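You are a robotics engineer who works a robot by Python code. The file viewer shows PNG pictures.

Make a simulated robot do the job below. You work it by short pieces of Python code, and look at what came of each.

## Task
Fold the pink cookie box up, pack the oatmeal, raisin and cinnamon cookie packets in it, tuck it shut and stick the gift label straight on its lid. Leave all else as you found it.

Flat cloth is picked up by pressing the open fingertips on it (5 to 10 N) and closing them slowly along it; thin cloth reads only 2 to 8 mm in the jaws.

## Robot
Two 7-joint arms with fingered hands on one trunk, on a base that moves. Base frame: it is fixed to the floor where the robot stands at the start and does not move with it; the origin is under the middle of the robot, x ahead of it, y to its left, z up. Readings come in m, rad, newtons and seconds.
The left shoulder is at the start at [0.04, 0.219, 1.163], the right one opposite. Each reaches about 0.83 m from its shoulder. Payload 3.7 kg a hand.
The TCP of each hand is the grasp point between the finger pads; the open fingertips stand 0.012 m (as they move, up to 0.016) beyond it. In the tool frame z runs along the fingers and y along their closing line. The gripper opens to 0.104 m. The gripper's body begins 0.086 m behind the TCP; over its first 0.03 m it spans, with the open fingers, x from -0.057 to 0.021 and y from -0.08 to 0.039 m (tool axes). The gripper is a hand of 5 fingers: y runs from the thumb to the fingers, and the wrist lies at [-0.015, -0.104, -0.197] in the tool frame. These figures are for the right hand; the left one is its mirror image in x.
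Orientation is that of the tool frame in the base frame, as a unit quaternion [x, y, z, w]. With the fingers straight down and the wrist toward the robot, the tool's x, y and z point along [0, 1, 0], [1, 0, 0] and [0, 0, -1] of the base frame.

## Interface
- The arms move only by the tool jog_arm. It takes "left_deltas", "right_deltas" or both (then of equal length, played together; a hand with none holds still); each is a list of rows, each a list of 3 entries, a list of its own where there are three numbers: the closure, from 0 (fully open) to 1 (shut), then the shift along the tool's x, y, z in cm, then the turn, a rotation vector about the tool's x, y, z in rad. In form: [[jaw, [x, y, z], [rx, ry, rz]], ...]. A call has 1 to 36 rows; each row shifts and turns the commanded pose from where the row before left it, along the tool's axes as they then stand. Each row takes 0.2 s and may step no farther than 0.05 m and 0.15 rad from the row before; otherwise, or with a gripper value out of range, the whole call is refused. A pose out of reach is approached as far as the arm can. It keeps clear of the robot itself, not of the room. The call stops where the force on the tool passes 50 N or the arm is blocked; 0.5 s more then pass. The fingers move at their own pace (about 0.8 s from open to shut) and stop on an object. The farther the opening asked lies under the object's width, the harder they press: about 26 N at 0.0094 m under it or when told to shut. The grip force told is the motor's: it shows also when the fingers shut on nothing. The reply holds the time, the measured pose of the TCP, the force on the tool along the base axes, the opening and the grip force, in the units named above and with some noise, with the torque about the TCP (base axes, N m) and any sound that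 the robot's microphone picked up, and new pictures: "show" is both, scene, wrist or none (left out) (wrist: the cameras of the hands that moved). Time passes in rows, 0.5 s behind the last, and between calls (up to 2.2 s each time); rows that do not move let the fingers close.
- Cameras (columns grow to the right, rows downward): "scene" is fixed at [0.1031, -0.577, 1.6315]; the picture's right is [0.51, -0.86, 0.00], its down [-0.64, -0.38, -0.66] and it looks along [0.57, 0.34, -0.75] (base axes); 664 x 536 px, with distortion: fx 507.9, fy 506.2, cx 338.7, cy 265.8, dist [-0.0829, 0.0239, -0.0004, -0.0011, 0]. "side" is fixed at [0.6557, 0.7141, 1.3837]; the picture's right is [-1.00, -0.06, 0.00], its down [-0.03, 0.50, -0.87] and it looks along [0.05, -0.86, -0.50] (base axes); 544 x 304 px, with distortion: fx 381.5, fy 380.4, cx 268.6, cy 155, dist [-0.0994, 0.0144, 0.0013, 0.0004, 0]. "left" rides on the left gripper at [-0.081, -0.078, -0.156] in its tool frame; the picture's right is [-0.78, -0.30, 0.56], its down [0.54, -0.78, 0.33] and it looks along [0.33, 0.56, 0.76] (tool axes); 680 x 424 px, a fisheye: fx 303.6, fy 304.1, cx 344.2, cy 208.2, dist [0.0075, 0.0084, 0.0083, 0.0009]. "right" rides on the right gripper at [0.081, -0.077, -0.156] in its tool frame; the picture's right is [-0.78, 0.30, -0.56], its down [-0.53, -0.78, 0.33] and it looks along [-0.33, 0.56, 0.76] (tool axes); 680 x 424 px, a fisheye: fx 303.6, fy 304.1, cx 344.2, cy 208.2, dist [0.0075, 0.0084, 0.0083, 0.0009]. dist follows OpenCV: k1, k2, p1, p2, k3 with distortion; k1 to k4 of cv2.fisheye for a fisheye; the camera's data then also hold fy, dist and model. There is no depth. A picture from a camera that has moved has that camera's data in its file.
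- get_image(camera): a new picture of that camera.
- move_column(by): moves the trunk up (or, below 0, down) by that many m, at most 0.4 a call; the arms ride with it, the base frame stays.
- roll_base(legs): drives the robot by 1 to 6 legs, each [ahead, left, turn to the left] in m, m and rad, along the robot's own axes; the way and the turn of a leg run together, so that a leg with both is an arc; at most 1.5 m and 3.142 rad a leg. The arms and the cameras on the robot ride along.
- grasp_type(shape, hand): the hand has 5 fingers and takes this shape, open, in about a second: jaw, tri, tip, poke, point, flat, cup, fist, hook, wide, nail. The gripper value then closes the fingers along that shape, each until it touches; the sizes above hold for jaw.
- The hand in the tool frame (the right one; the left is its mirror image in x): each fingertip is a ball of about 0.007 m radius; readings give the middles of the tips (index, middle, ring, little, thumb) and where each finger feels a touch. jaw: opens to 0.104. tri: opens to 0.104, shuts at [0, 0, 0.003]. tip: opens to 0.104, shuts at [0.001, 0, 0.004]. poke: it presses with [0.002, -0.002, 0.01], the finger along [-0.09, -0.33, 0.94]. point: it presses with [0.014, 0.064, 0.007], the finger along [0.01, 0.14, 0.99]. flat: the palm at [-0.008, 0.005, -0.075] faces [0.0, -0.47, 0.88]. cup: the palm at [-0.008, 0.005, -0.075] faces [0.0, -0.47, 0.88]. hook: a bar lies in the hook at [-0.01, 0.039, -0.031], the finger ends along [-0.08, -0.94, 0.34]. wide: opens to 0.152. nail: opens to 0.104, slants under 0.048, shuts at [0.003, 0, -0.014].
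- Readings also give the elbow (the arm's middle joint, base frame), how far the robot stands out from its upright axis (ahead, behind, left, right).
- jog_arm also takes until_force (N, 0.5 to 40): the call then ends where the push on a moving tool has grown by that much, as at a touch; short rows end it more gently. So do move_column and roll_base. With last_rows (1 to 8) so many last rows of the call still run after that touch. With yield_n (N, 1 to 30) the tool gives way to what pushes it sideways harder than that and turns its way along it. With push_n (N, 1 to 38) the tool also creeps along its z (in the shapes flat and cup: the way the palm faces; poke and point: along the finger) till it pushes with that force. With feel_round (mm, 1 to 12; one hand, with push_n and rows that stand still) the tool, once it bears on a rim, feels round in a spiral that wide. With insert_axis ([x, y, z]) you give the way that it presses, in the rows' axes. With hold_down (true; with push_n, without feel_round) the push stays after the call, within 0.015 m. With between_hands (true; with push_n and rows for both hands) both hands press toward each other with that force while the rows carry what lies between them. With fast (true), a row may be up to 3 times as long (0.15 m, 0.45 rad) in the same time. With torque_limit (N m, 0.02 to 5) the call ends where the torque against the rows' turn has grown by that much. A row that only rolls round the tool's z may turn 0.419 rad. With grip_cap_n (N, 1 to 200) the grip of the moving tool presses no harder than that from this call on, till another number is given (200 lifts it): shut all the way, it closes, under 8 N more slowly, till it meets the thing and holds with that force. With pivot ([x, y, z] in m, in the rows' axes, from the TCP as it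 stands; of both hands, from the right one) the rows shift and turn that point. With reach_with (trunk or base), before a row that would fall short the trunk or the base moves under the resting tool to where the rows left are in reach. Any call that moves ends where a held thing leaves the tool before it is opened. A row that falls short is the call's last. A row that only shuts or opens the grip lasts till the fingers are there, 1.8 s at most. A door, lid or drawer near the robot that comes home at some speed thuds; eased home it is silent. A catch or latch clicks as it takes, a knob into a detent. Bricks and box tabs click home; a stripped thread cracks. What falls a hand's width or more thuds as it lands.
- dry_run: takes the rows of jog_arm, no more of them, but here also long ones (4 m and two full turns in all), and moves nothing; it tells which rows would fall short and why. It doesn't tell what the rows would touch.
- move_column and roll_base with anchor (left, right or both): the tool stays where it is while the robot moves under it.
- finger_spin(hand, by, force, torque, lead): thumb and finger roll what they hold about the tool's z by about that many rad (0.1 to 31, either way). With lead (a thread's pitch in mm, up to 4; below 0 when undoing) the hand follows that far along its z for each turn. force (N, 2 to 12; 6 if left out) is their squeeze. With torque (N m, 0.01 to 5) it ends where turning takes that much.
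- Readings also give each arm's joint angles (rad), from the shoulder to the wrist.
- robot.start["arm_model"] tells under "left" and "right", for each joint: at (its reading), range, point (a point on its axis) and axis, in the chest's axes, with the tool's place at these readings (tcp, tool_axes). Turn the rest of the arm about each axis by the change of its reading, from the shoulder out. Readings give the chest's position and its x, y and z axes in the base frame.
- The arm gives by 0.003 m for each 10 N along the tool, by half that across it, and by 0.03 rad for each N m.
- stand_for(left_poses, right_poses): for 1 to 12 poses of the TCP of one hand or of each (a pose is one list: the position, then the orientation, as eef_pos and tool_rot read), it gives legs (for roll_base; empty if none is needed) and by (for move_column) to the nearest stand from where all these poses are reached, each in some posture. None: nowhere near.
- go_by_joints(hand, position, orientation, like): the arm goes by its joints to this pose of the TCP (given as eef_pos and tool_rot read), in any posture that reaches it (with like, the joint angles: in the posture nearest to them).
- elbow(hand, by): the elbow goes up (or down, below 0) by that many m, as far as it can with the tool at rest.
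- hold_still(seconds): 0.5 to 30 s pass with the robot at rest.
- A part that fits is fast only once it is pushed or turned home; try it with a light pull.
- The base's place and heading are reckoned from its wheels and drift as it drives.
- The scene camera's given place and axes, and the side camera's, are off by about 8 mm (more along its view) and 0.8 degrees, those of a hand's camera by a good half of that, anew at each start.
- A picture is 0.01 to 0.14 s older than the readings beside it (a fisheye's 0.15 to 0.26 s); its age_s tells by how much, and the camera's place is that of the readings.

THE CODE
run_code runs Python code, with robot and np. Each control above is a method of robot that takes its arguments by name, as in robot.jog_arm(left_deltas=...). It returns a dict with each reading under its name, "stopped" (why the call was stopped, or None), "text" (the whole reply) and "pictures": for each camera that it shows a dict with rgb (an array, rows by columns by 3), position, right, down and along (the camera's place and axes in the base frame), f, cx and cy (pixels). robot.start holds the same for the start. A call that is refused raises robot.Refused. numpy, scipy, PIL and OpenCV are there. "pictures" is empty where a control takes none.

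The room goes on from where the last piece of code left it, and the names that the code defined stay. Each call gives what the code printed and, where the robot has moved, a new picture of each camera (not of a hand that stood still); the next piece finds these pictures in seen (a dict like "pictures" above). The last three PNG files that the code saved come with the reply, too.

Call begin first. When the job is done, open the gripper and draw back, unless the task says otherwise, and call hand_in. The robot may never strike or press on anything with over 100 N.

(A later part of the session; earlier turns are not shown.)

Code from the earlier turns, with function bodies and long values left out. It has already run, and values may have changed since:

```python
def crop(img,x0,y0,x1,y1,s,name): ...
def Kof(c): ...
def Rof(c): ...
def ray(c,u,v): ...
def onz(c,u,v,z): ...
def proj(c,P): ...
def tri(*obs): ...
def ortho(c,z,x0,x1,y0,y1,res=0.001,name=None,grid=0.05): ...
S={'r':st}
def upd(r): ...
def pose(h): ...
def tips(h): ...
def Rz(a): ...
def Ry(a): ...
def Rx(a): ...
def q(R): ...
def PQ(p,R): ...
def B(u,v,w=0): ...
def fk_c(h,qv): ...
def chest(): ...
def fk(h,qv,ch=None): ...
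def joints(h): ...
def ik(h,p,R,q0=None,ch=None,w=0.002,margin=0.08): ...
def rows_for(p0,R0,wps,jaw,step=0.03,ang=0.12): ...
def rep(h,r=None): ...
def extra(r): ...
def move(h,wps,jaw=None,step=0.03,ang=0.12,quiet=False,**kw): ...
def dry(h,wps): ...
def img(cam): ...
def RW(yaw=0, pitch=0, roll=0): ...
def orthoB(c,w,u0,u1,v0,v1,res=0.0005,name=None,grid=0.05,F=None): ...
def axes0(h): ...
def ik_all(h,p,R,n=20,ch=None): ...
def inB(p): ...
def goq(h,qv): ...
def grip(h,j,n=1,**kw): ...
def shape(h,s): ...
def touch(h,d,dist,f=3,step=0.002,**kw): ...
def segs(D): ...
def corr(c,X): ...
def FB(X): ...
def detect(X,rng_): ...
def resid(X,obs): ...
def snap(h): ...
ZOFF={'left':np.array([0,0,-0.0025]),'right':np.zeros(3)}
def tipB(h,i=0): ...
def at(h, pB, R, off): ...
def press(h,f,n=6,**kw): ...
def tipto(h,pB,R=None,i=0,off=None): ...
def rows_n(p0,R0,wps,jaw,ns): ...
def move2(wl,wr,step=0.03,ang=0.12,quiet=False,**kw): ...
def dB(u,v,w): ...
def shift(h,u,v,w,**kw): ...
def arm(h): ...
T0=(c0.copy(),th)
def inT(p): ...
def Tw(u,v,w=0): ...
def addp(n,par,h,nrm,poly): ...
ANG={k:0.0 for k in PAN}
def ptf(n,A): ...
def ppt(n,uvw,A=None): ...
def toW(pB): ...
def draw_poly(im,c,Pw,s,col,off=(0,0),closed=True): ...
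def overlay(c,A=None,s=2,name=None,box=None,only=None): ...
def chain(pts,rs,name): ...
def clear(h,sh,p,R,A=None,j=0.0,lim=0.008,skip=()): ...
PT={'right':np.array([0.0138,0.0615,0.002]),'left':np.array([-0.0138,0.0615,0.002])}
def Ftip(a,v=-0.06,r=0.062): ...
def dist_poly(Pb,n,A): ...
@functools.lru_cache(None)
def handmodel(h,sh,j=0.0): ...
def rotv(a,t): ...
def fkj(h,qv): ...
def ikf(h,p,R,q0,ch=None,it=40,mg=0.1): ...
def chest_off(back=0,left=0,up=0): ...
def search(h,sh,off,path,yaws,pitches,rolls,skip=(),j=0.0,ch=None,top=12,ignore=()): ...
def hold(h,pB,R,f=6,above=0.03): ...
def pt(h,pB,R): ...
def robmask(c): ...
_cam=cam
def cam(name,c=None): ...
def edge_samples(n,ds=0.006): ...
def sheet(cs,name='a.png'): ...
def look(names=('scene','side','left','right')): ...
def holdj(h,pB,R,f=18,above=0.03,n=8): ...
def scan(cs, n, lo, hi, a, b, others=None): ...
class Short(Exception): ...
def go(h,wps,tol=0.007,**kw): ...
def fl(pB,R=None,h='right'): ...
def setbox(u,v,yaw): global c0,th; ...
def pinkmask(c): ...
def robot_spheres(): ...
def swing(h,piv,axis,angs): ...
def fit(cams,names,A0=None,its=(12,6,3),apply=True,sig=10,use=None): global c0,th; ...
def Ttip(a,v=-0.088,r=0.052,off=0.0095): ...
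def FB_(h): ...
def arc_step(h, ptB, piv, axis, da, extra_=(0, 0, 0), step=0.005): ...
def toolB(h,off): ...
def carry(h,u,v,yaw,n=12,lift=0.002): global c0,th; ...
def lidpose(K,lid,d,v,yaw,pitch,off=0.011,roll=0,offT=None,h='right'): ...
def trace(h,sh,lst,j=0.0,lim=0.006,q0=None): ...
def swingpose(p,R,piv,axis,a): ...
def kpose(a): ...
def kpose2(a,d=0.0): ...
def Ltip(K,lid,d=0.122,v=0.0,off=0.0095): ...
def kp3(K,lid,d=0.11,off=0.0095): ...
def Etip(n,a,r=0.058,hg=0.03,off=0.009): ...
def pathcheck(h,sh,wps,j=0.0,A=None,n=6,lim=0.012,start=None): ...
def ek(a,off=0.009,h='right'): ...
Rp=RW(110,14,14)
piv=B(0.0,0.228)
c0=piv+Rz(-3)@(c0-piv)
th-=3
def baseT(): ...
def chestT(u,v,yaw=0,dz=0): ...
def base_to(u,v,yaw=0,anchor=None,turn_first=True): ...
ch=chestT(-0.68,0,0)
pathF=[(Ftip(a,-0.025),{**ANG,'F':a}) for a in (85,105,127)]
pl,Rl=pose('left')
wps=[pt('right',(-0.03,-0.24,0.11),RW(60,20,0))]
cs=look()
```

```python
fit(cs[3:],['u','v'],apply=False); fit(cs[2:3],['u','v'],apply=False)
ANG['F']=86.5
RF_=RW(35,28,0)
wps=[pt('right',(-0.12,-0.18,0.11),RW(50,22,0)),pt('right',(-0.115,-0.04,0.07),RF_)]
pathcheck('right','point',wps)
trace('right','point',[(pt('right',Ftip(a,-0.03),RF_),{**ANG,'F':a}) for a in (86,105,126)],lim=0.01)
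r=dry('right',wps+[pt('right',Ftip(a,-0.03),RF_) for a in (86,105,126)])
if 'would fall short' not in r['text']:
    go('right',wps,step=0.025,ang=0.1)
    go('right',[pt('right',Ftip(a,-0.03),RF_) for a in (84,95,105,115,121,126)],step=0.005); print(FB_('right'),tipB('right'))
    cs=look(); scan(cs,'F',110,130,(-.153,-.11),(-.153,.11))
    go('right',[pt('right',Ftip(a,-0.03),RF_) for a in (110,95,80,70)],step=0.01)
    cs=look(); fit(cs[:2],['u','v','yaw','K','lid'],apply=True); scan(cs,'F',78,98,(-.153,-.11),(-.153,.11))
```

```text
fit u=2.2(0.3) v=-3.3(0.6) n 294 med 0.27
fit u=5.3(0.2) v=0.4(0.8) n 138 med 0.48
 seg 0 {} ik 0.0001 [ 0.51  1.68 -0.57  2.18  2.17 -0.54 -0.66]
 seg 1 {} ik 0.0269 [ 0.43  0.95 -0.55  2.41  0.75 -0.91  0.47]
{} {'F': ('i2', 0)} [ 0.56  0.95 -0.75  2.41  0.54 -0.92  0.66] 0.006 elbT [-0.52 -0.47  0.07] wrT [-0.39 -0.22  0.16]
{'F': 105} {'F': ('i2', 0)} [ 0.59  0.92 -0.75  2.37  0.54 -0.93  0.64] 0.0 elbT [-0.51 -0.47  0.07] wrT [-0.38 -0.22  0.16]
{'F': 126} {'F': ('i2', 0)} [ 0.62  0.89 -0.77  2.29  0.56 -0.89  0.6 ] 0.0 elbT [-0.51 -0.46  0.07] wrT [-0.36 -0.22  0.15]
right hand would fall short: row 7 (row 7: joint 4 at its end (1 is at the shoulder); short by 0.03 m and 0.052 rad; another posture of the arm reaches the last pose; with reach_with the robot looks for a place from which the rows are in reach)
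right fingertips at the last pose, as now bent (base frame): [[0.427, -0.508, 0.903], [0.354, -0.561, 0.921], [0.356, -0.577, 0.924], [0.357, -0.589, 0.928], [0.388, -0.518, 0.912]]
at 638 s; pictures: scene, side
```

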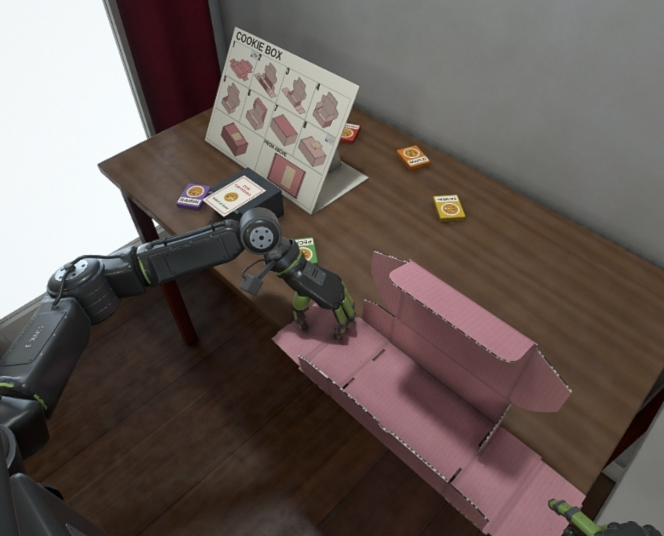

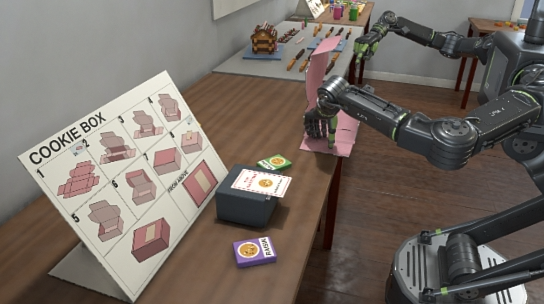

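```python
ZOFF0={h:ZOFF[h].copy() for h in ZOFF}; DR=np.zeros(3)
def setdrift(d):
    global DR
    DR=np.array(d,float)
    for h in ZOFF: ZOFF[h]=ZOFF0[h]+DR
def cam(name,c=None):
    c=_cam(name,c); c['rob']=robot_spheres()
    if name in('left','right'): c['position']=c['position']-DR
    return c
setdrift(dB(0.0025,-0.002,0))
RF_=RW(48,28,-8)
wps=[pt('right',(-0.12,-0.18,0.11),RW(55,22,0)),pt('right',(-0.108,-0.04,0.065),RF_)]
pathcheck('right','point',wps)
trace('right','point',[(pt('right',Ftip(a,-0.03),RF_),{**ANG,'F':a}) for a in (86,105,126)],lim=0.01)
r=dry('right',wps+[pt('right',Ftip(a,-0.03),RF_) for a in (86,105,126)])
if 'would fall short' not in r['text']:
    go('right',wps,step=0.025,ang=0.1)
    go('right',[pt('right',Ftip(a,-0.03),RF_) for a in (84,95,105,115,121,126)],step=0.005); print(FB_('right'),tipB('right'))
    cs=look(); scan(cs,'F',110,130,(-.153,-.11),(-.153,.11))
    go('right',[pt('right',Ftip(a,-0.03),RF_) for a in (110,95,80,72)],step=0.01)
    cs=look(); fit(cs[:2],['u','v','yaw','K','lid'],apply=True); scan(cs,'F',78,98,(-.153,-.11),(-.153,.11))
```

```text
seg 0 {} ik 0.0002 [ 0.51  1.59 -0.53  2.09  2.22 -0.68 -0.77]
 seg 1 {} ik 0.0032 [ 0.5   1.06 -0.65  2.41  0.74 -0.77  0.36]
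{} {'F': ('i2', 0)} [ 0.59  1.02 -0.75  2.36  0.7  -0.78  0.4 ] 0.0 elbT [-0.53 -0.49  0.09] wrT [-0.38 -0.24  0.16]
{'F': 105} {'F': ('i2', 0)} [ 0.64  0.99 -0.77  2.29  0.74 -0.77  0.35] 0.0 elbT [-0.51 -0.48  0.09] wrT [-0.36 -0.24  0.16]
{'F': 126} {'F': ('i2', 0)} [ 0.68  0.95 -0.8   2.21  0.77 -0.74  0.29] 0.0 elbT [-0.5  -0.47  0.09] wrT [-0.34 -0.24  0.16]
every row is in reach
right fingertips at the last pose, as now bent (base frame): [[0.429, -0.51, 0.903], [0.364, -0.572, 0.923], [0.368, -0.587, 0.929], [0.371, -0.599, 0.934], [0.392, -0.526, 0.911]]
[-2.702  -0.0276  1.12  ] [-0.0471 -0.03    0.0566]
scan F [('scene', 125.0, 1.0, 0.0), ('side', 110.0, 0.0, 0.0), ('left', 127.0, 4.1, 0.0), ('right', 110.5, 0.0, 0.0)]
fit u=2.4(0.2) v=-0.6(0.3) yaw=0.3(0.1) K=88.3(0.5) lid=-0.5(0.7) n 545 med 0.49
box in table frame [-0.1281 -0.0302  0.    ] 0.2
scan F [('scene', 91.0, 11.3, 0.0), ('side', 78.0, 0.0, 0.0), ('left', 94.0, 3.8, 0.1), ('right', 95.5, 0.3, 0.0)]
at 649 s; pictures: scene, right, side
```

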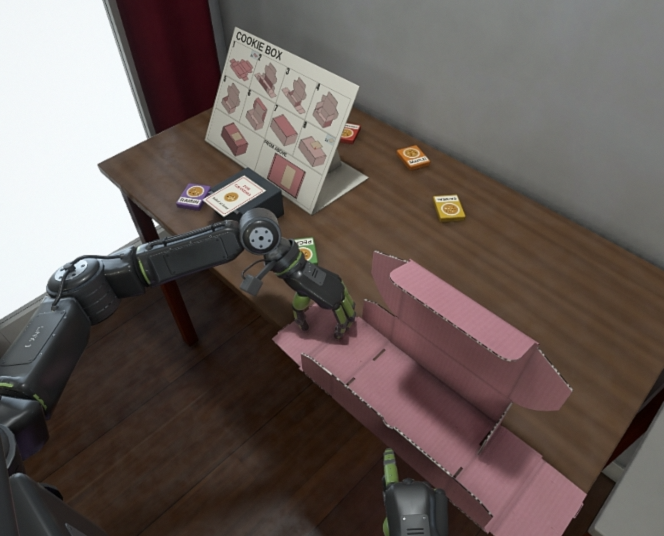

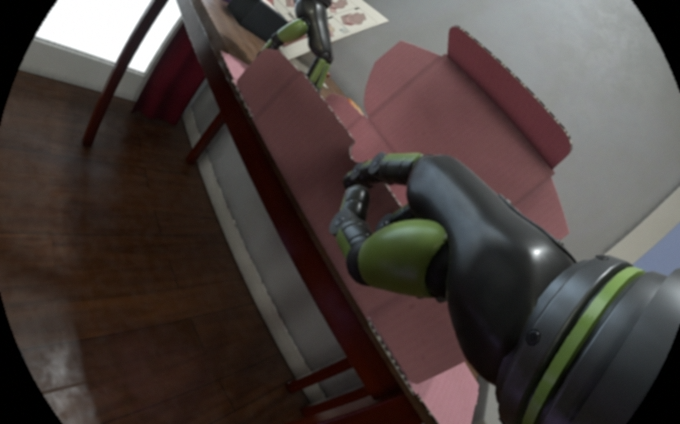

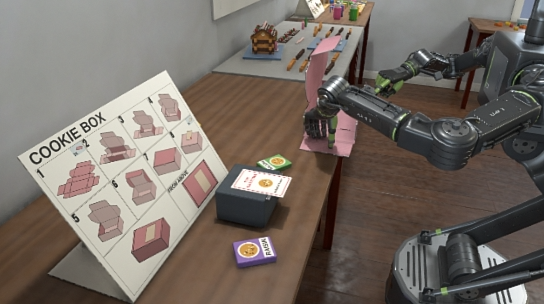

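```python
ANG['F']=91.5; fit(cs[:2],['u','v','yaw','K','lid'],apply=True); scan(cs,'F',78,98,(-.153,-.11),(-.153,.11))
def ef(a,off=0.009,h='right'):
    s=1 if h=='right' else -1
    R=RW(s*np.interp(a,[0,45,125],[58,62,78]),np.interp(a,[0,125],[22,25]),s*np.interp(a,[0,45,125],[-8,0,15]))
    pB,A=Etip('eFR' if s>0 else 'eFL',a,off=off); return pt(h,pB,R),A
trace('right','point',[ef(0,0.028)]+[ef(a) for a in (0,20,45,70,90,110,125,130)],lim=0.012)
wps=[pt('right',(-0.108,-0.12,0.045),RW(55,24,-8)),ef(0,0.028)[0]]
pathcheck('right','point',wps)
r=dry('right',wps+[ef(a)[0] for a in (0,20,45,70,90,110,125)])
```

```text
fit u=-0.0(0.2) v=-0.0(0.3) yaw=0.0(0.1) K=88.3(0.4) lid=-0.6(0.7) n 544 med 0.49
box in table frame [-0.1281 -0.0302  0.    ] 0.21
scan F [('scene', 91.0, 11.2, 0.0), ('side', 78.0, 0.0, 0.0), ('left', 94.0, 3.9, 0.1), ('right', 95.5, 0.3, 0.0)]
{} {} [ 0.47  1.48 -0.68  2.05  2.05 -0.5  -0.92] 0.0 elbT [-0.61 -0.53  0.2 ] wrT [-0.35 -0.4   0.16]
{} {'eFR': ('i2', 1)} [ 0.51  1.4  -0.68  1.99  1.98 -0.57 -0.87] 0.0 elbT [-0.59 -0.53  0.18] wrT [-0.33 -0.4   0.15]
{'eFR': 20} {'eFR': ('i2', 1)} [ 0.59  1.27 -0.66  1.83  2.02 -0.75 -0.94] 0.0 elbT [-0.57 -0.52  0.15] wrT [-0.29 -0.41  0.15]
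{'eFR': 45} {'eFR': ('i2', 1)} [ 0.7   1.11 -0.68  1.65  2.03 -0.94 -0.97] 0.0 elbT [-0.53 -0.5   0.12] wrT [-0.25 -0.41  0.15]
{'eFR': 70} {'eFR': ('i2', 0)} [ 0.83  0.94 -0.71  1.43  2.05 -1.14 -1.04] 0.0 elbT [-0.48 -0.47  0.11] wrT [-0.2  -0.41  0.14]
{'eFR': 90} {'eFR': ('i2', 0)} [ 0.91  0.82 -0.75  1.26  2.06 -1.28 -1.08] 0.0 elbT [-0.45 -0.44  0.11] wrT [-0.16 -0.39  0.14]
{'eFR': 110} {'eFR': ('i2', 0)} [ 0.98  0.71 -0.79  1.12  2.08 -1.4  -1.12] 0.0 elbT [-0.42 -0.42  0.11] wrT [-0.13 -0.38  0.13]
{'eFR': 125} {'eFR': ('i2', 0), 'eKR': ('m0', 7)} [ 1.02  0.65 -0.81  1.03  2.09 -1.48 -1.15] 0.0 elbT [-0.41 -0.4   0.11] wrT [-0.12 -0.36  0.13]
{'eFR': 130} {'eFR': ('i2', 0), 'eKR': ('m0', 4)} [ 1.02  0.65 -0.81  1.05  2.09 -1.46 -1.13] 0.0 elbT [-0.41 -0.4   0.11] wrT [-0.12 -0.36  0.13]
 seg 0 {} ik 0.0003 [ 0.52  1.4  -0.71  2.22  1.51 -0.46 -0.34]
 seg 1 {} ik 0.0003 [ 0.44  1.48 -0.66  2.05  2.04 -0.51 -0.91]
every row is in reach
right fingertips at the last pose, as now bent (base frame): [[0.441, -0.578, 0.876], [0.438, -0.67, 0.891], [0.452, -0.679, 0.891], [0.463, -0.686, 0.892], [0.426, -0.616, 0.887]]
at 649 s; pictures: scene, side
```

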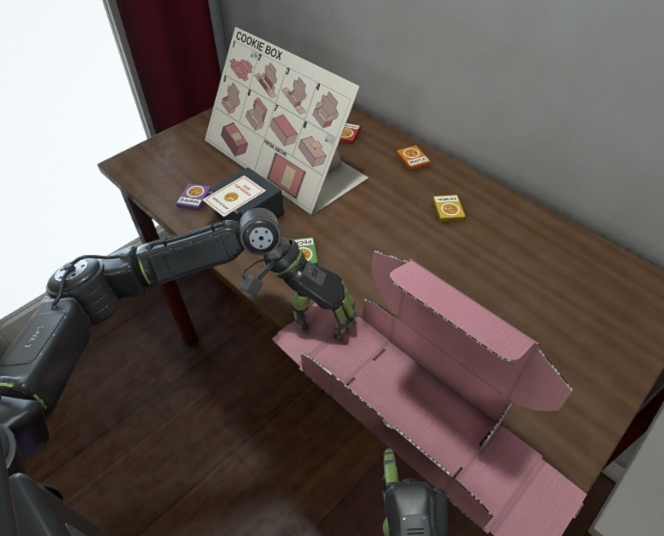

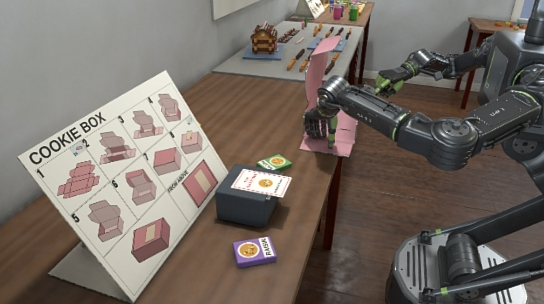

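```python
go('right',wps,step=0.02,ang=0.1)
go('right',[ef(a)[0] for a in (0,10,20,30,45,60,75,90)],step=0.006,ang=0.05); print(FB_('right'),tipB('right'))
ANG['eFR']=90; cs=look(); sheet(cs,'b.png')
go('right',[ef(a)[0] for a in (100,110,117,124)],step=0.005,ang=0.05); print(FB_('right'),tipB('right'))
go('right',[ef(a)[0] for a in (110,95,85)]+[ef(85,0.04)[0]],step=0.01,ang=0.06)
ANG['eFR']=88; cs=look(); scan(cs,'F',78,98,(-.153,-.11),(-.153,.11)); scan(cs,'eFR',70,110,(-0.151,-0.117),(-0.148,-0.166)); scan(cs,'eFR',70,110,(-0.148,-0.166),(-0.135,-0.19)); sheet(cs)
```

```text
[ 0.1338 -0.7289  0.1   ] [-0.0188 -0.1277  0.0271]
[ 0.3811 -0.7313 -0.05  ] [-0.025  -0.0933  0.032 ]
scan F [('scene', 87.0, 12.0, 0.0), ('side', 78.0, 0.0, 0.0), ('left', 89.5, 3.2, 0.1), ('right', 89.0, 22.0, 9.3)]
scan eFR [('scene', 85.5, 6.5, 0.1), ('side', 70.0, 0.0, 0.0), ('left', 70.0, 0.0, 0.0), ('right', 106.5, 0.2, 0.0)]
scan eFR [('scene', 86.0, 7.4, 0.0), ('side', 70.0, 0.0, 0.0), ('left', 70.0, 0.0, 0.0), ('right', 70.0, 0.0, 0.0)]
at 664 s; pictures: scene, right, side, b.png, a.png
```

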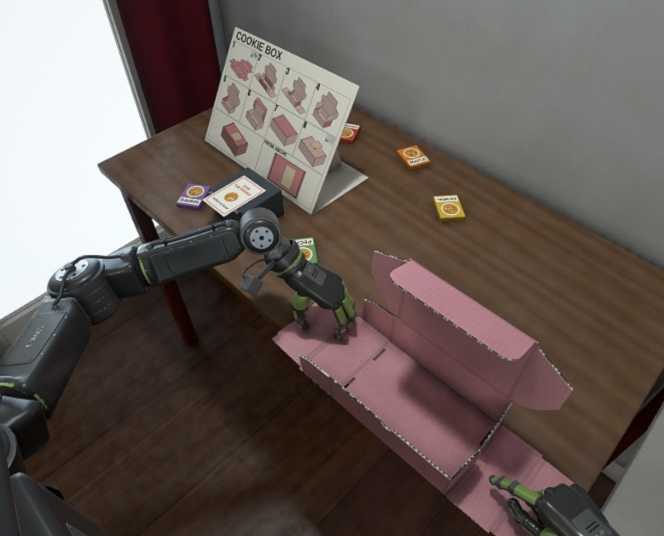

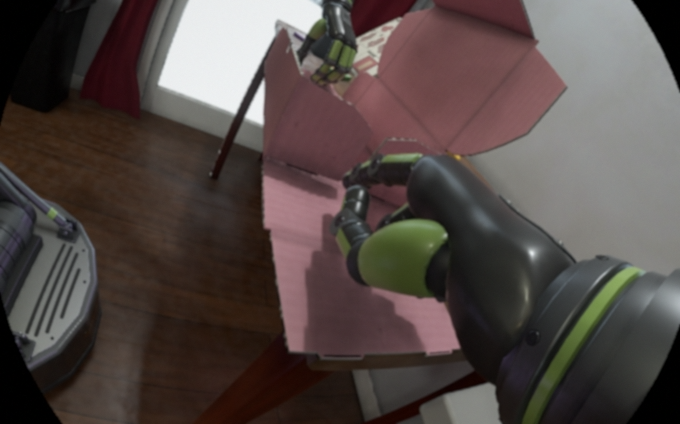

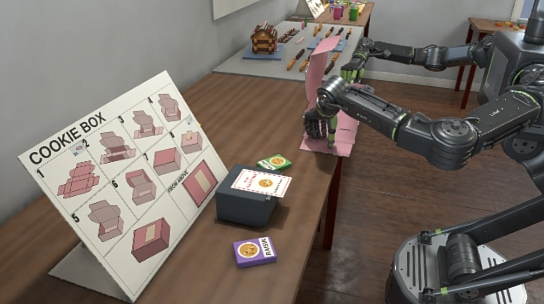

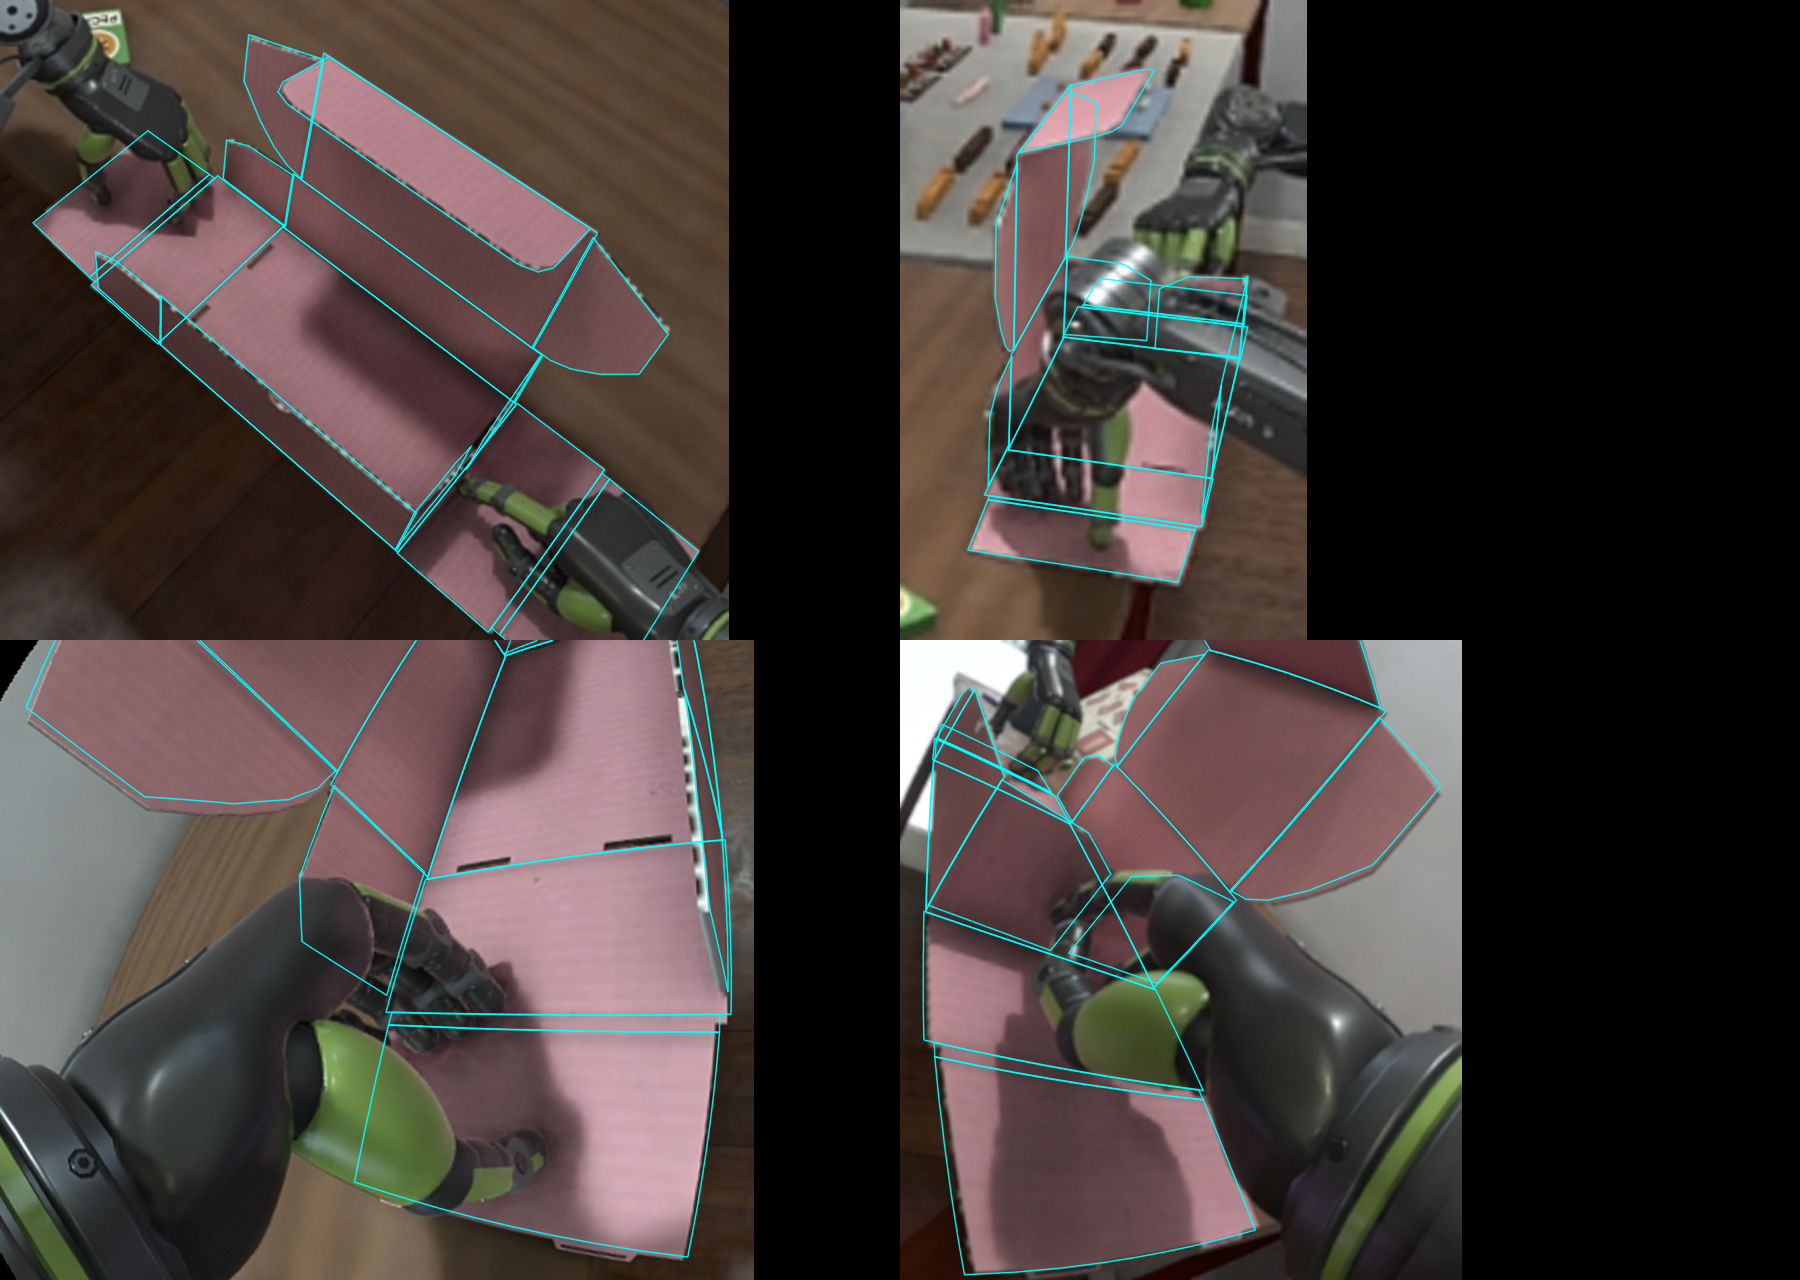

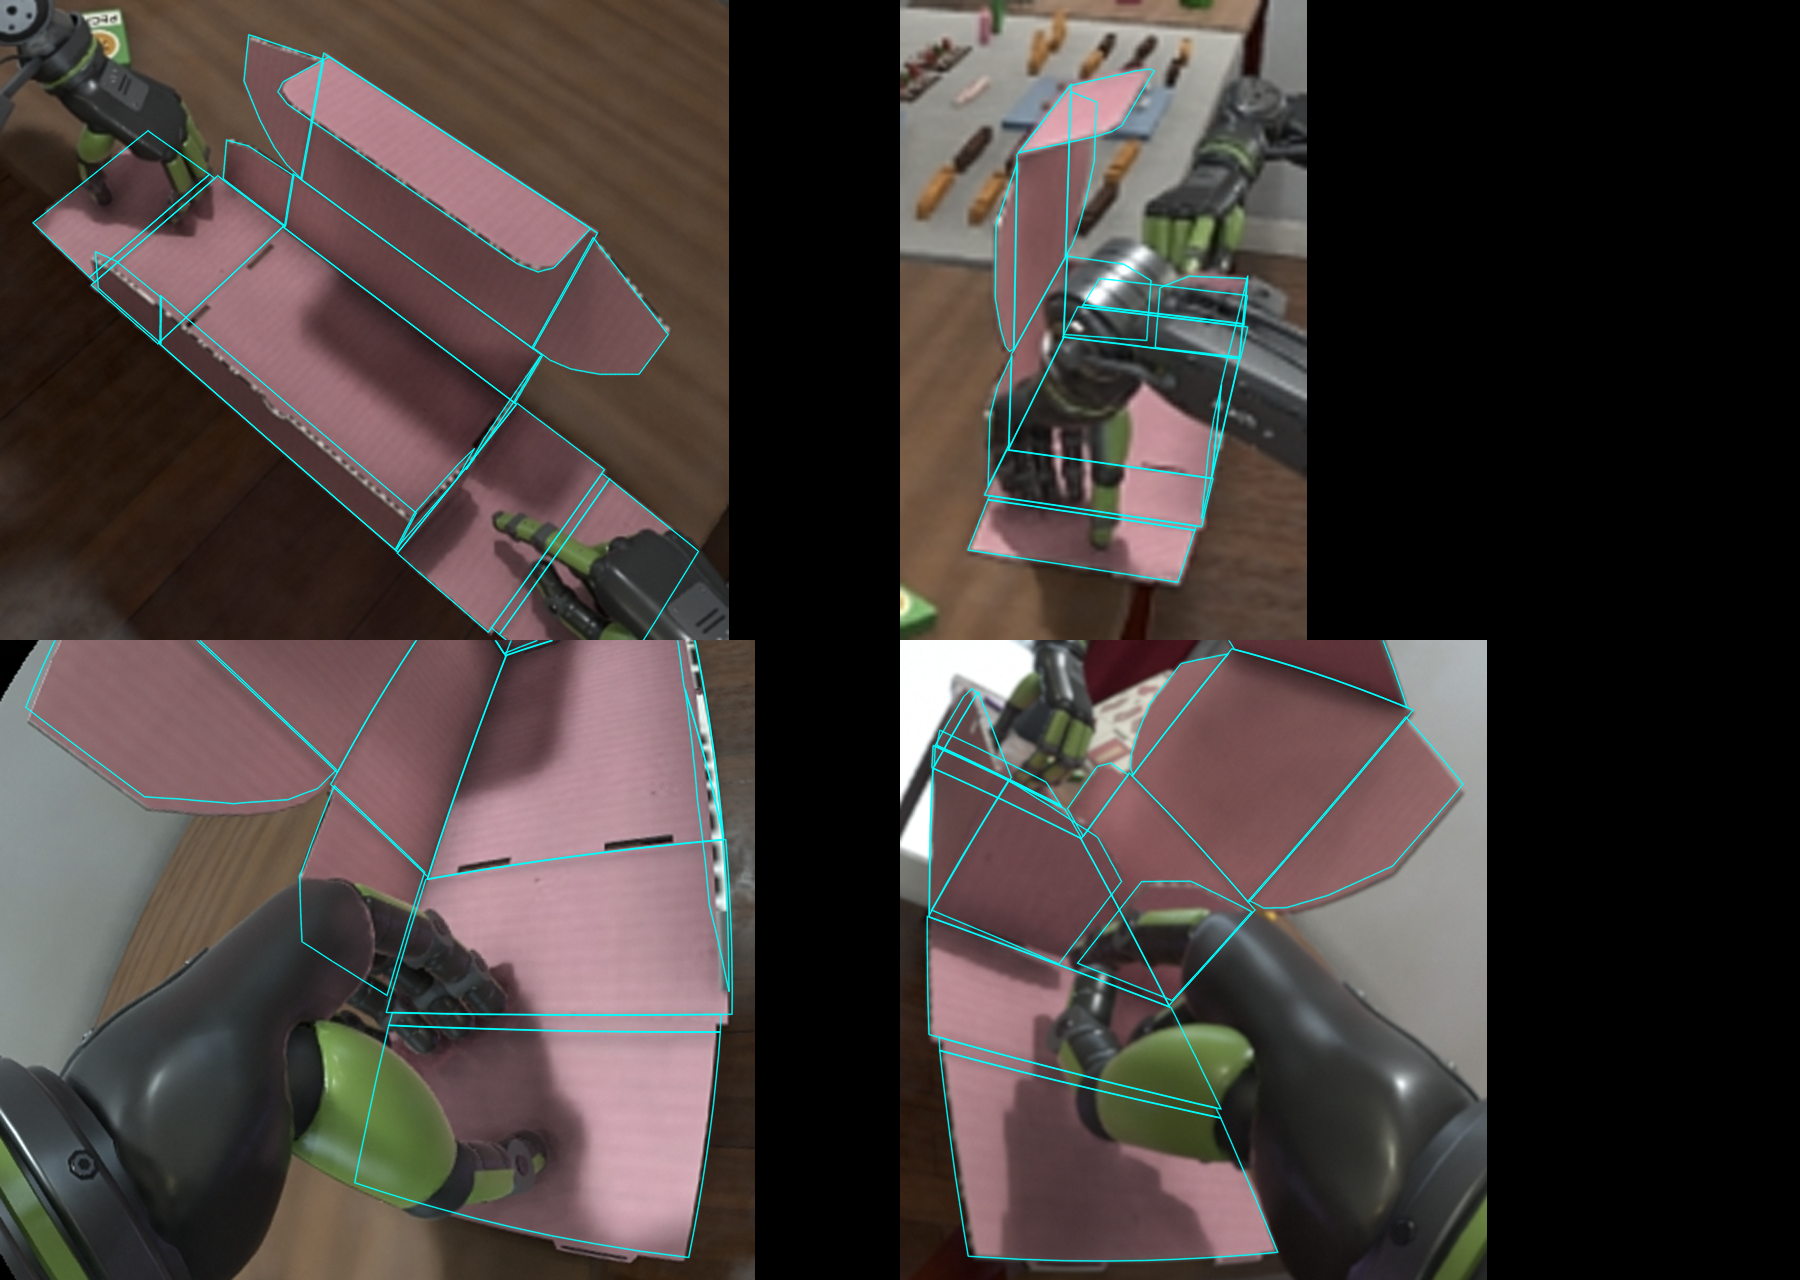

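```python
ANG.update(F=87,eFR=86,eKR=87)
fit(cs[:2],['K','lid','dR'],apply=True); fit([cs[3]],['K','lid','dR'],apply=False)
def flapA(phi,b,sd='R'): return {**ANG,'o'+sd:phi,'s'+sd:b/2,'i'+sd:b/2}
def sweep(sd='R',A0=None):
    s=-1 if sd=='R' else 1
    for phi,b in[(a,27) for a in (40,50,60,70,80,88)]+[(89,b) for b in (40,55,70,85)]:
        A={**flapA(phi,b,sd),**(A0 or {})}; E=ppt('i'+sd,np.linspace([0.074,s*0.204,-.001],[0.071,s*0.2795,-.001],20),A)
        print((phi,b),'end',E[-1].round(3),{n:round(1000*float(dist_poly(E,n,A).min()),1) for n in('d'+sd,'lid')},end=' | ')
        R_,t_=ptf('d'+sd,A); print('signed',((E-t_)@R_)[[0,10,-1],2].round(4))
sweep()
Rl=RW(-65,0,-8)
for v in (0.045,0.06):
  for Rl in (RW(-65,0,-8),RW(-50,5,-8),RW(-75,10,-5)):
    p=at('left',(0.01,v,0),Rl,(0,0,0.01)); print(v,clear('left','jaw',p,Rl,flapA(90,90),j=0.55,lim=0.03),ikf('left',p,Rl,joints('left')))
```

```text
fit K=87.6(0.5) lid=0.1(0.8) dR=9.5(0.8) n 557 med 0.42
box in table frame [-0.1281 -0.0302  0.    ] 0.21
fit K=86.5(1.1) lid=3.3(1.8) dR=6.1(1.2) n 304 med 0.39
(40, 27) end [ 0.071 -0.214  0.124] {'dR': 40.7, 'lid': 77.1} | signed [-0.0071 -0.0067 -0.0063]
(50, 27) end [ 0.071 -0.19   0.139] {'dR': 13.7, 'lid': 64.4} | signed [-0.005  -0.0034 -0.002 ]
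(60, 27) end [ 0.071 -0.165  0.149] {'dR': 0.9, 'lid': 51.2} | signed [-0.0027  0.0001  0.0026]
(70, 27) end [ 0.071 -0.139  0.155] {'dR': 1.8, 'lid': 30.8} | signed [-0.0002  0.0037  0.0072]
(80, 27) end [ 0.071 -0.112  0.156] {'dR': 3.0, 'lid': 12.2} | signed [0.0023 0.0072 0.0117]
(88, 27) end [ 0.071 -0.09   0.153] {'dR': 4.3, 'lid': 8.4} | signed [0.0043 0.01   0.0151]
(89, 40) end [ 0.071 -0.072  0.143] {'dR': 4.7, 'lid': 7.6} | signed [0.0047 0.0115 0.0177]
(89, 55) end [ 0.071 -0.057  0.129] {'dR': 4.8, 'lid': 7.2} | signed [0.0048 0.0126 0.0195]
(89, 70) end [ 0.071 -0.047  0.111] {'dR': 5.0, 'lid': 6.9} | signed [0.005  0.0132 0.0206]
(89, 85) end [ 0.071 -0.042  0.092] {'dR': 5.1, 'lid': 6.8} | signed [0.0051 0.0133 0.0207]
0.045 {'floor': ('m2', -1), 'K': ('l0', 2), 'lid': ('palm0', 1), 'tuck': ('wrist0', 23), 'dL': ('palm0', 21), 'table': ('m2', 0)} (array([ 1.3455,  0.3791, -1.2713,  1.2054,  1.6493, -1.1307, -0.3613]), 0.00016068637373526233)
0.045 {'floor': ('t2', -2), 'K': ('l0', 5), 'lid': ('l0', 10), 'dL': ('palm0', 25), 'table': ('t2', 0)} (array([ 1.3188,  0.4959, -1.3125,  1.4402,  1.442 , -0.9383,  0.048 ]), 0.00011055221996695811)
0.045 {'floor': ('t2', -4), 'K': ('l0', 10), 'lid': ('palm0', 8), 'dL': ('palm0', 21), 'table': ('t2', -3)} (array([ 1.2605,  0.4268, -1.1816,  1.2204,  1.7702, -1.0802, -0.6713]), 0.00012948780759759333)
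0.06 {'floor': ('m2', -1), 'K': ('l0', 2), 'lid': ('palm0', 1), 'eKL': ('palm0', 27), 'oL': ('t2', 25), 'dL': ('palm0', 15), 'table': ('m2', 0)} (array([ 1.3398,  0.4135, -1.2626,  1.2208,  1.6605, -1.1402, -0.3814]), 0.00012188397258280573)
0.06 {'floor': ('t2', -2), 'K': ('l0', 5), 'lid': ('l0', 10), 'eKL': ('palm0', 22), 'oL': ('t2', 26), 'dL': ('palm0', 16), 'table': ('t2', 0)} (array([ 1.3117,  0.5313, -1.3018,  1.4528,  1.4618, -0.9431,  0.0186]), 6.404969189959245e-05)
0.06 {'floor': ('t2', -4), 'K': ('l0', 10), 'lid': ('palm0', 8), 'eKL': ('palm0', 26), 'oL': ('t2', 19), 'dL': ('palm0', 17), 'table': ('t2', -3)} (array([ 1.2551,  0.459 , -1.1731,  1.2305,  1.7856, -1.093 , -0.693 ]), 0.00010166884327893368)
at 664 s; pictures: none, as the robot has not moved
```

```python
RL1=RW(-65,0,-8); o=(0,0,0.01)
wps=[(at('left',(-0.002,0.226,0.009),RL1,o),RL1),(at('left',(-0.002,0.055,0.008),RL1,o),RL1),(at('left',(0.014,0.055,0.006),RL1,o),RL1)]
pathcheck('left','jaw',wps,j=0.55,lim=0.012)
go('left',wps[:2],step=0.015)
cs=look(); fit(cs[:2],['u','v','yaw','K','lid'],apply=True)
go('left',[(at('left',(0.014,0.055,0.006),RL1,o),RL1)],step=0.004)
ANG['K']=85; cs=look(); fit(cs[:2],['u','v','yaw','K','lid'],apply=True); sheet(cs)
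```

```text
seg 0 {'oL': ('m2', 4), 'sL': ('m2', 2), 'iL': ('m2', 2), 'table': ('m2', 4)} ik 0.0002 [ 1.29  0.76 -1.17  1.29  1.82 -1.27 -0.65]
 seg 1 {'oL': ('m2', 7), 'iL': ('t2', 10), 'table': ('m2', 8), 'sL': ('t2', 10), 'floor': ('m2', 7)} ik 0.0 [ 1.35  0.43 -1.27  1.29  1.65 -1.14 -0.32]
 seg 2 {'floor': ('m2', 5), 'K': ('l0', -2), 'lid': ('palm0', -3), 'table': ('m2', 6)} ik 0.0001 [ 1.35  0.39 -1.26  1.19  1.66 -1.15 -0.38]
fit u=-15.9(0.2) v=-44.6(1.0) yaw=-5.8(0.1) K=85.1(1.6) lid=2.4(2.3) n 291 med 0.49
box in table frame [-0.1439 -0.0748  0.    ] -5.62
fit u=0.1(0.3) v=-46.5(0.7) yaw=0.3(0.1) K=82.4(1.7) lid=-1.4(2.6) n 361 med 0.41
box in table frame [-0.1483 -0.1211  0.    ] -5.28
at 671 s; pictures: scene, right, left, side, a.png
```

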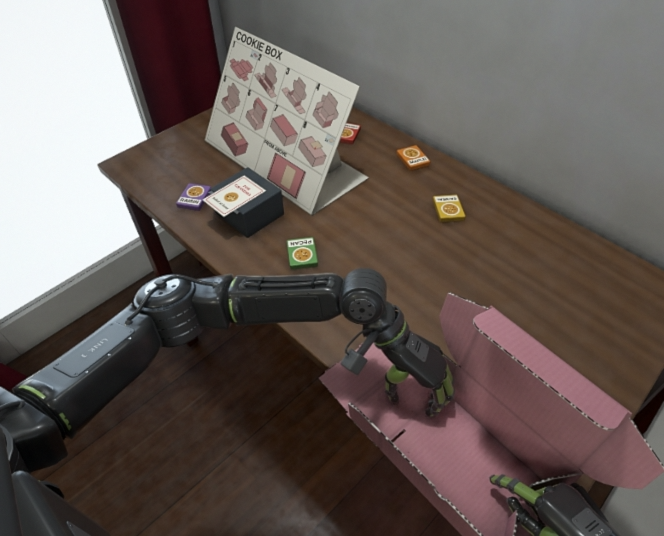

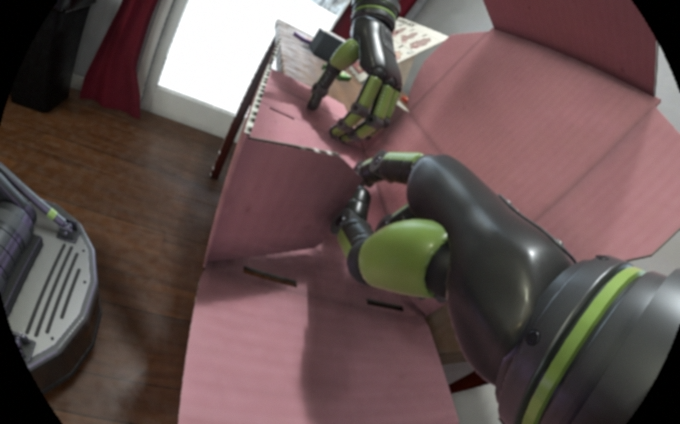

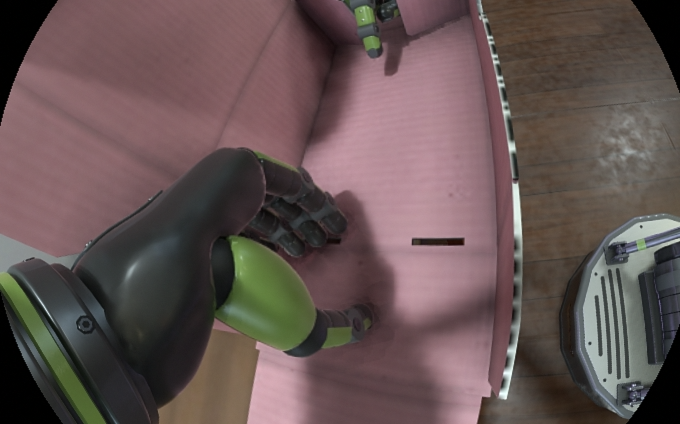

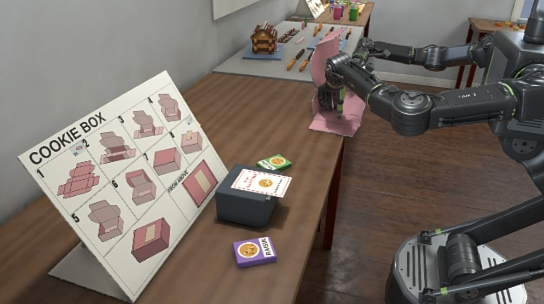

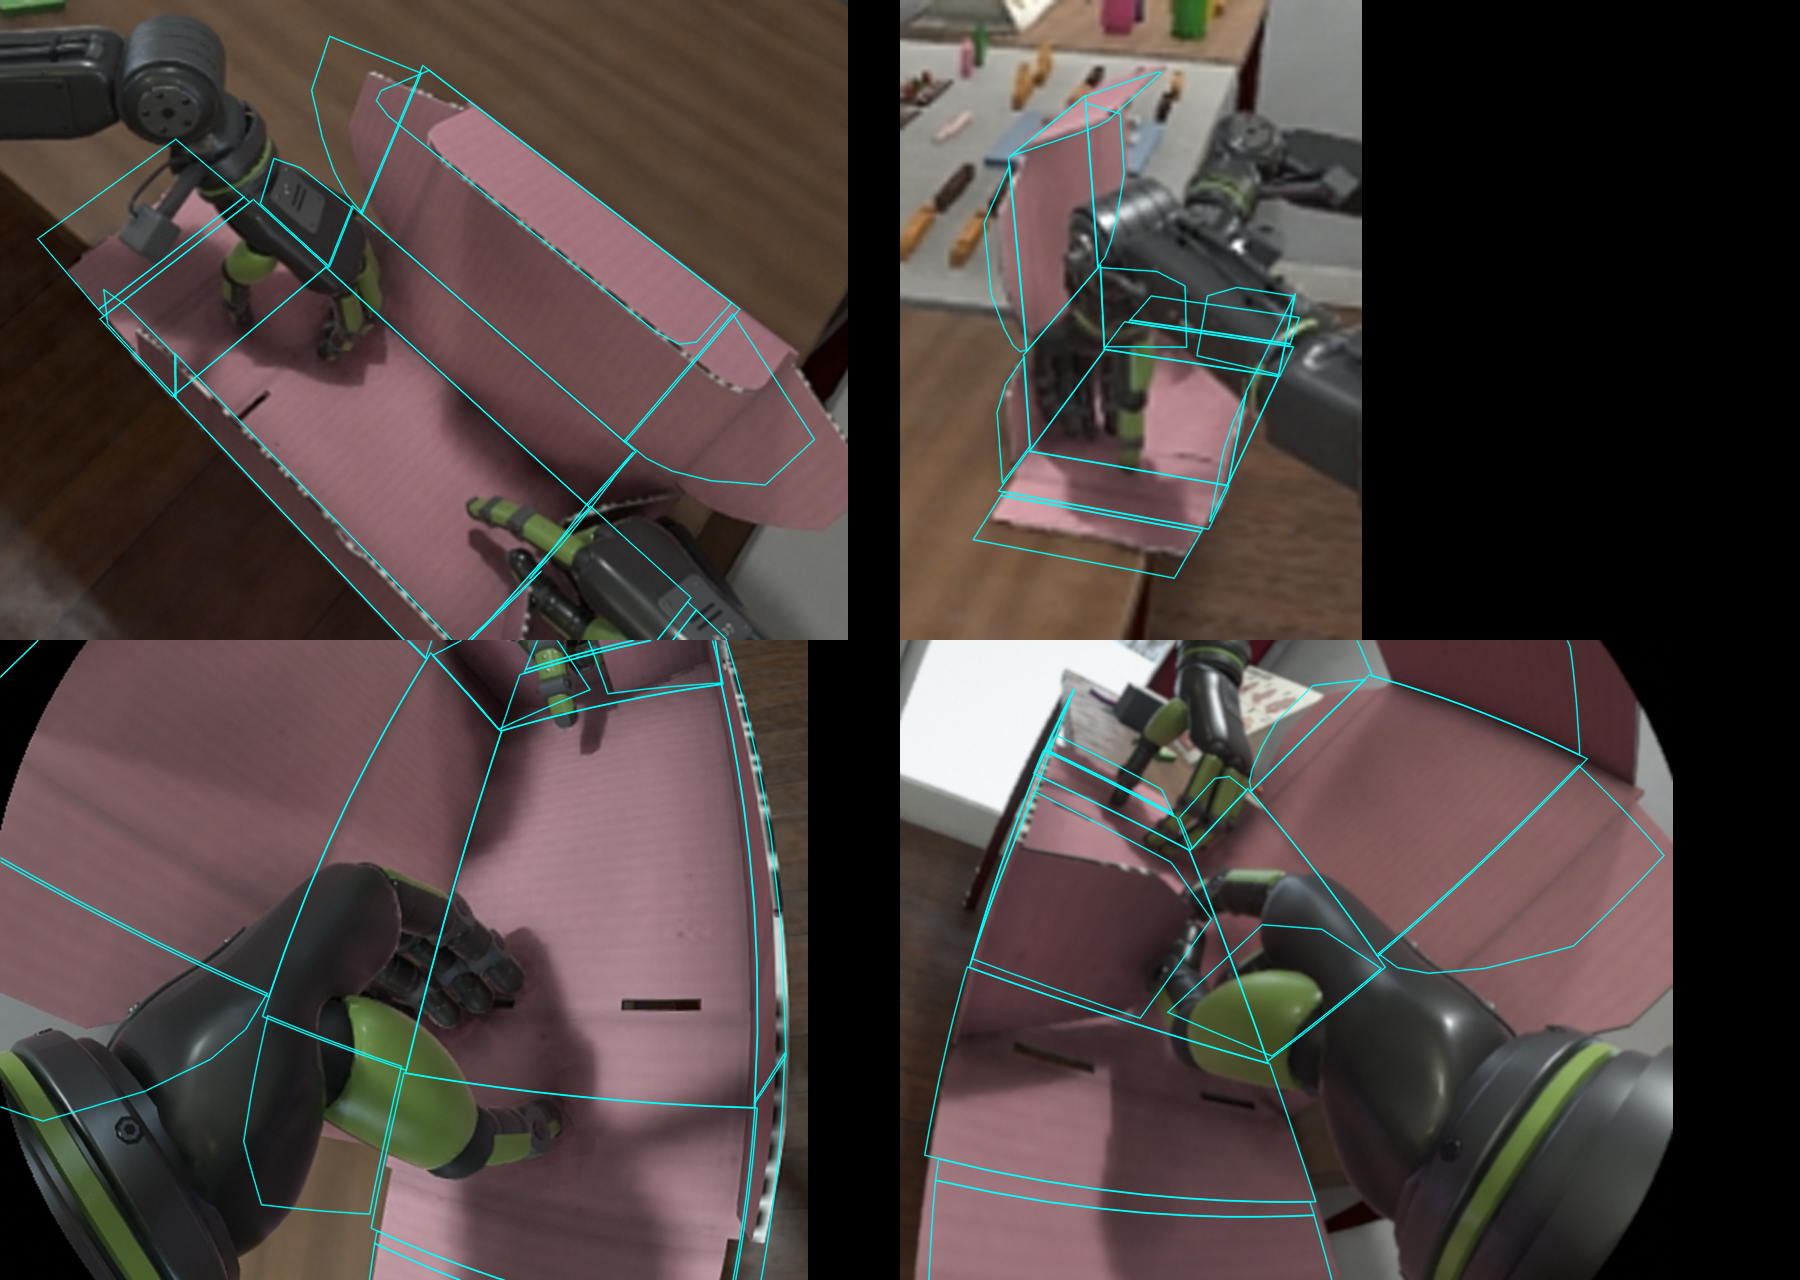

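```python
rep('left');rep('right'); print(S['r'].get('left_touch'),S['r'].get('right_touch'),S['r']['left_mean force'],S['r']['right_mean force'])
setbox(-0.150,-0.155,-6.0); ANG.update(K=84,lid=0,eFR=115,eKR=120)
fit(cs[:2],['u','v','yaw','K','lid'],apply=True,use=['floor','oL','sL','iL','lid','tuck','dL','dR','F','K','eKL','eFL'])
fit(cs[:2],['u','v','yaw','K','lid'],apply=True,use=['floor','oL','sL','iL','lid','tuck','dL','dR','F','K','eKL','eFL'])
sheet(cs); print([tipB('left',i).round(4) for i in range(5)], tipB('right'))
```

```text
left p [ 0.4913 -0.4866  0.8575] F [4.0, 6.3, 18.4] M [-0.4, -0.4, 0.22] gap 0.046 gf 0.0 stop None
right p [ 0.4084 -0.7016  0.8467] F [0.6, -0.8, -0.3] M [0.03, -0.03, 0.0] gap 0.0963 gf 0.0 stop None
[None, [0.0149, 0.0304, 0.0119], None, [0.0543, 0.0382, -0.0478], None] [None, [-0.0131, 0.03, -0.0273], None, None, [0.0243, 0.0162, -0.0263]] [2.68, 6.7, 18.61] [-0.27, -0.37, 0.24]
fit u=-1.6(0.3) v=-1.8(0.3) yaw=0.8(0.1) K=81.5(0.5) lid=-0.2(0.7) n 488 med 0.31
box in table frame [-0.1517 -0.1567  0.    ] -5.17
fit u=0.0(0.3) v=-0.0(0.3) yaw=0.0(0.1) K=81.5(0.5) lid=-0.2(0.7) n 487 med 0.3
box in table frame [-0.1517 -0.1567  0.    ] -5.17
[array([0.0245, 0.1073, 0.0119]), array([0.0393, 0.1149, 0.0094]), array([0.0535, 0.1237, 0.0105]), array([0.069 , 0.1307, 0.0215]), array([-0.0012,  0.1633,  0.0114])] [ 0.0068 -0.036   0.0286]
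at 671 s; pictures: a.png
```

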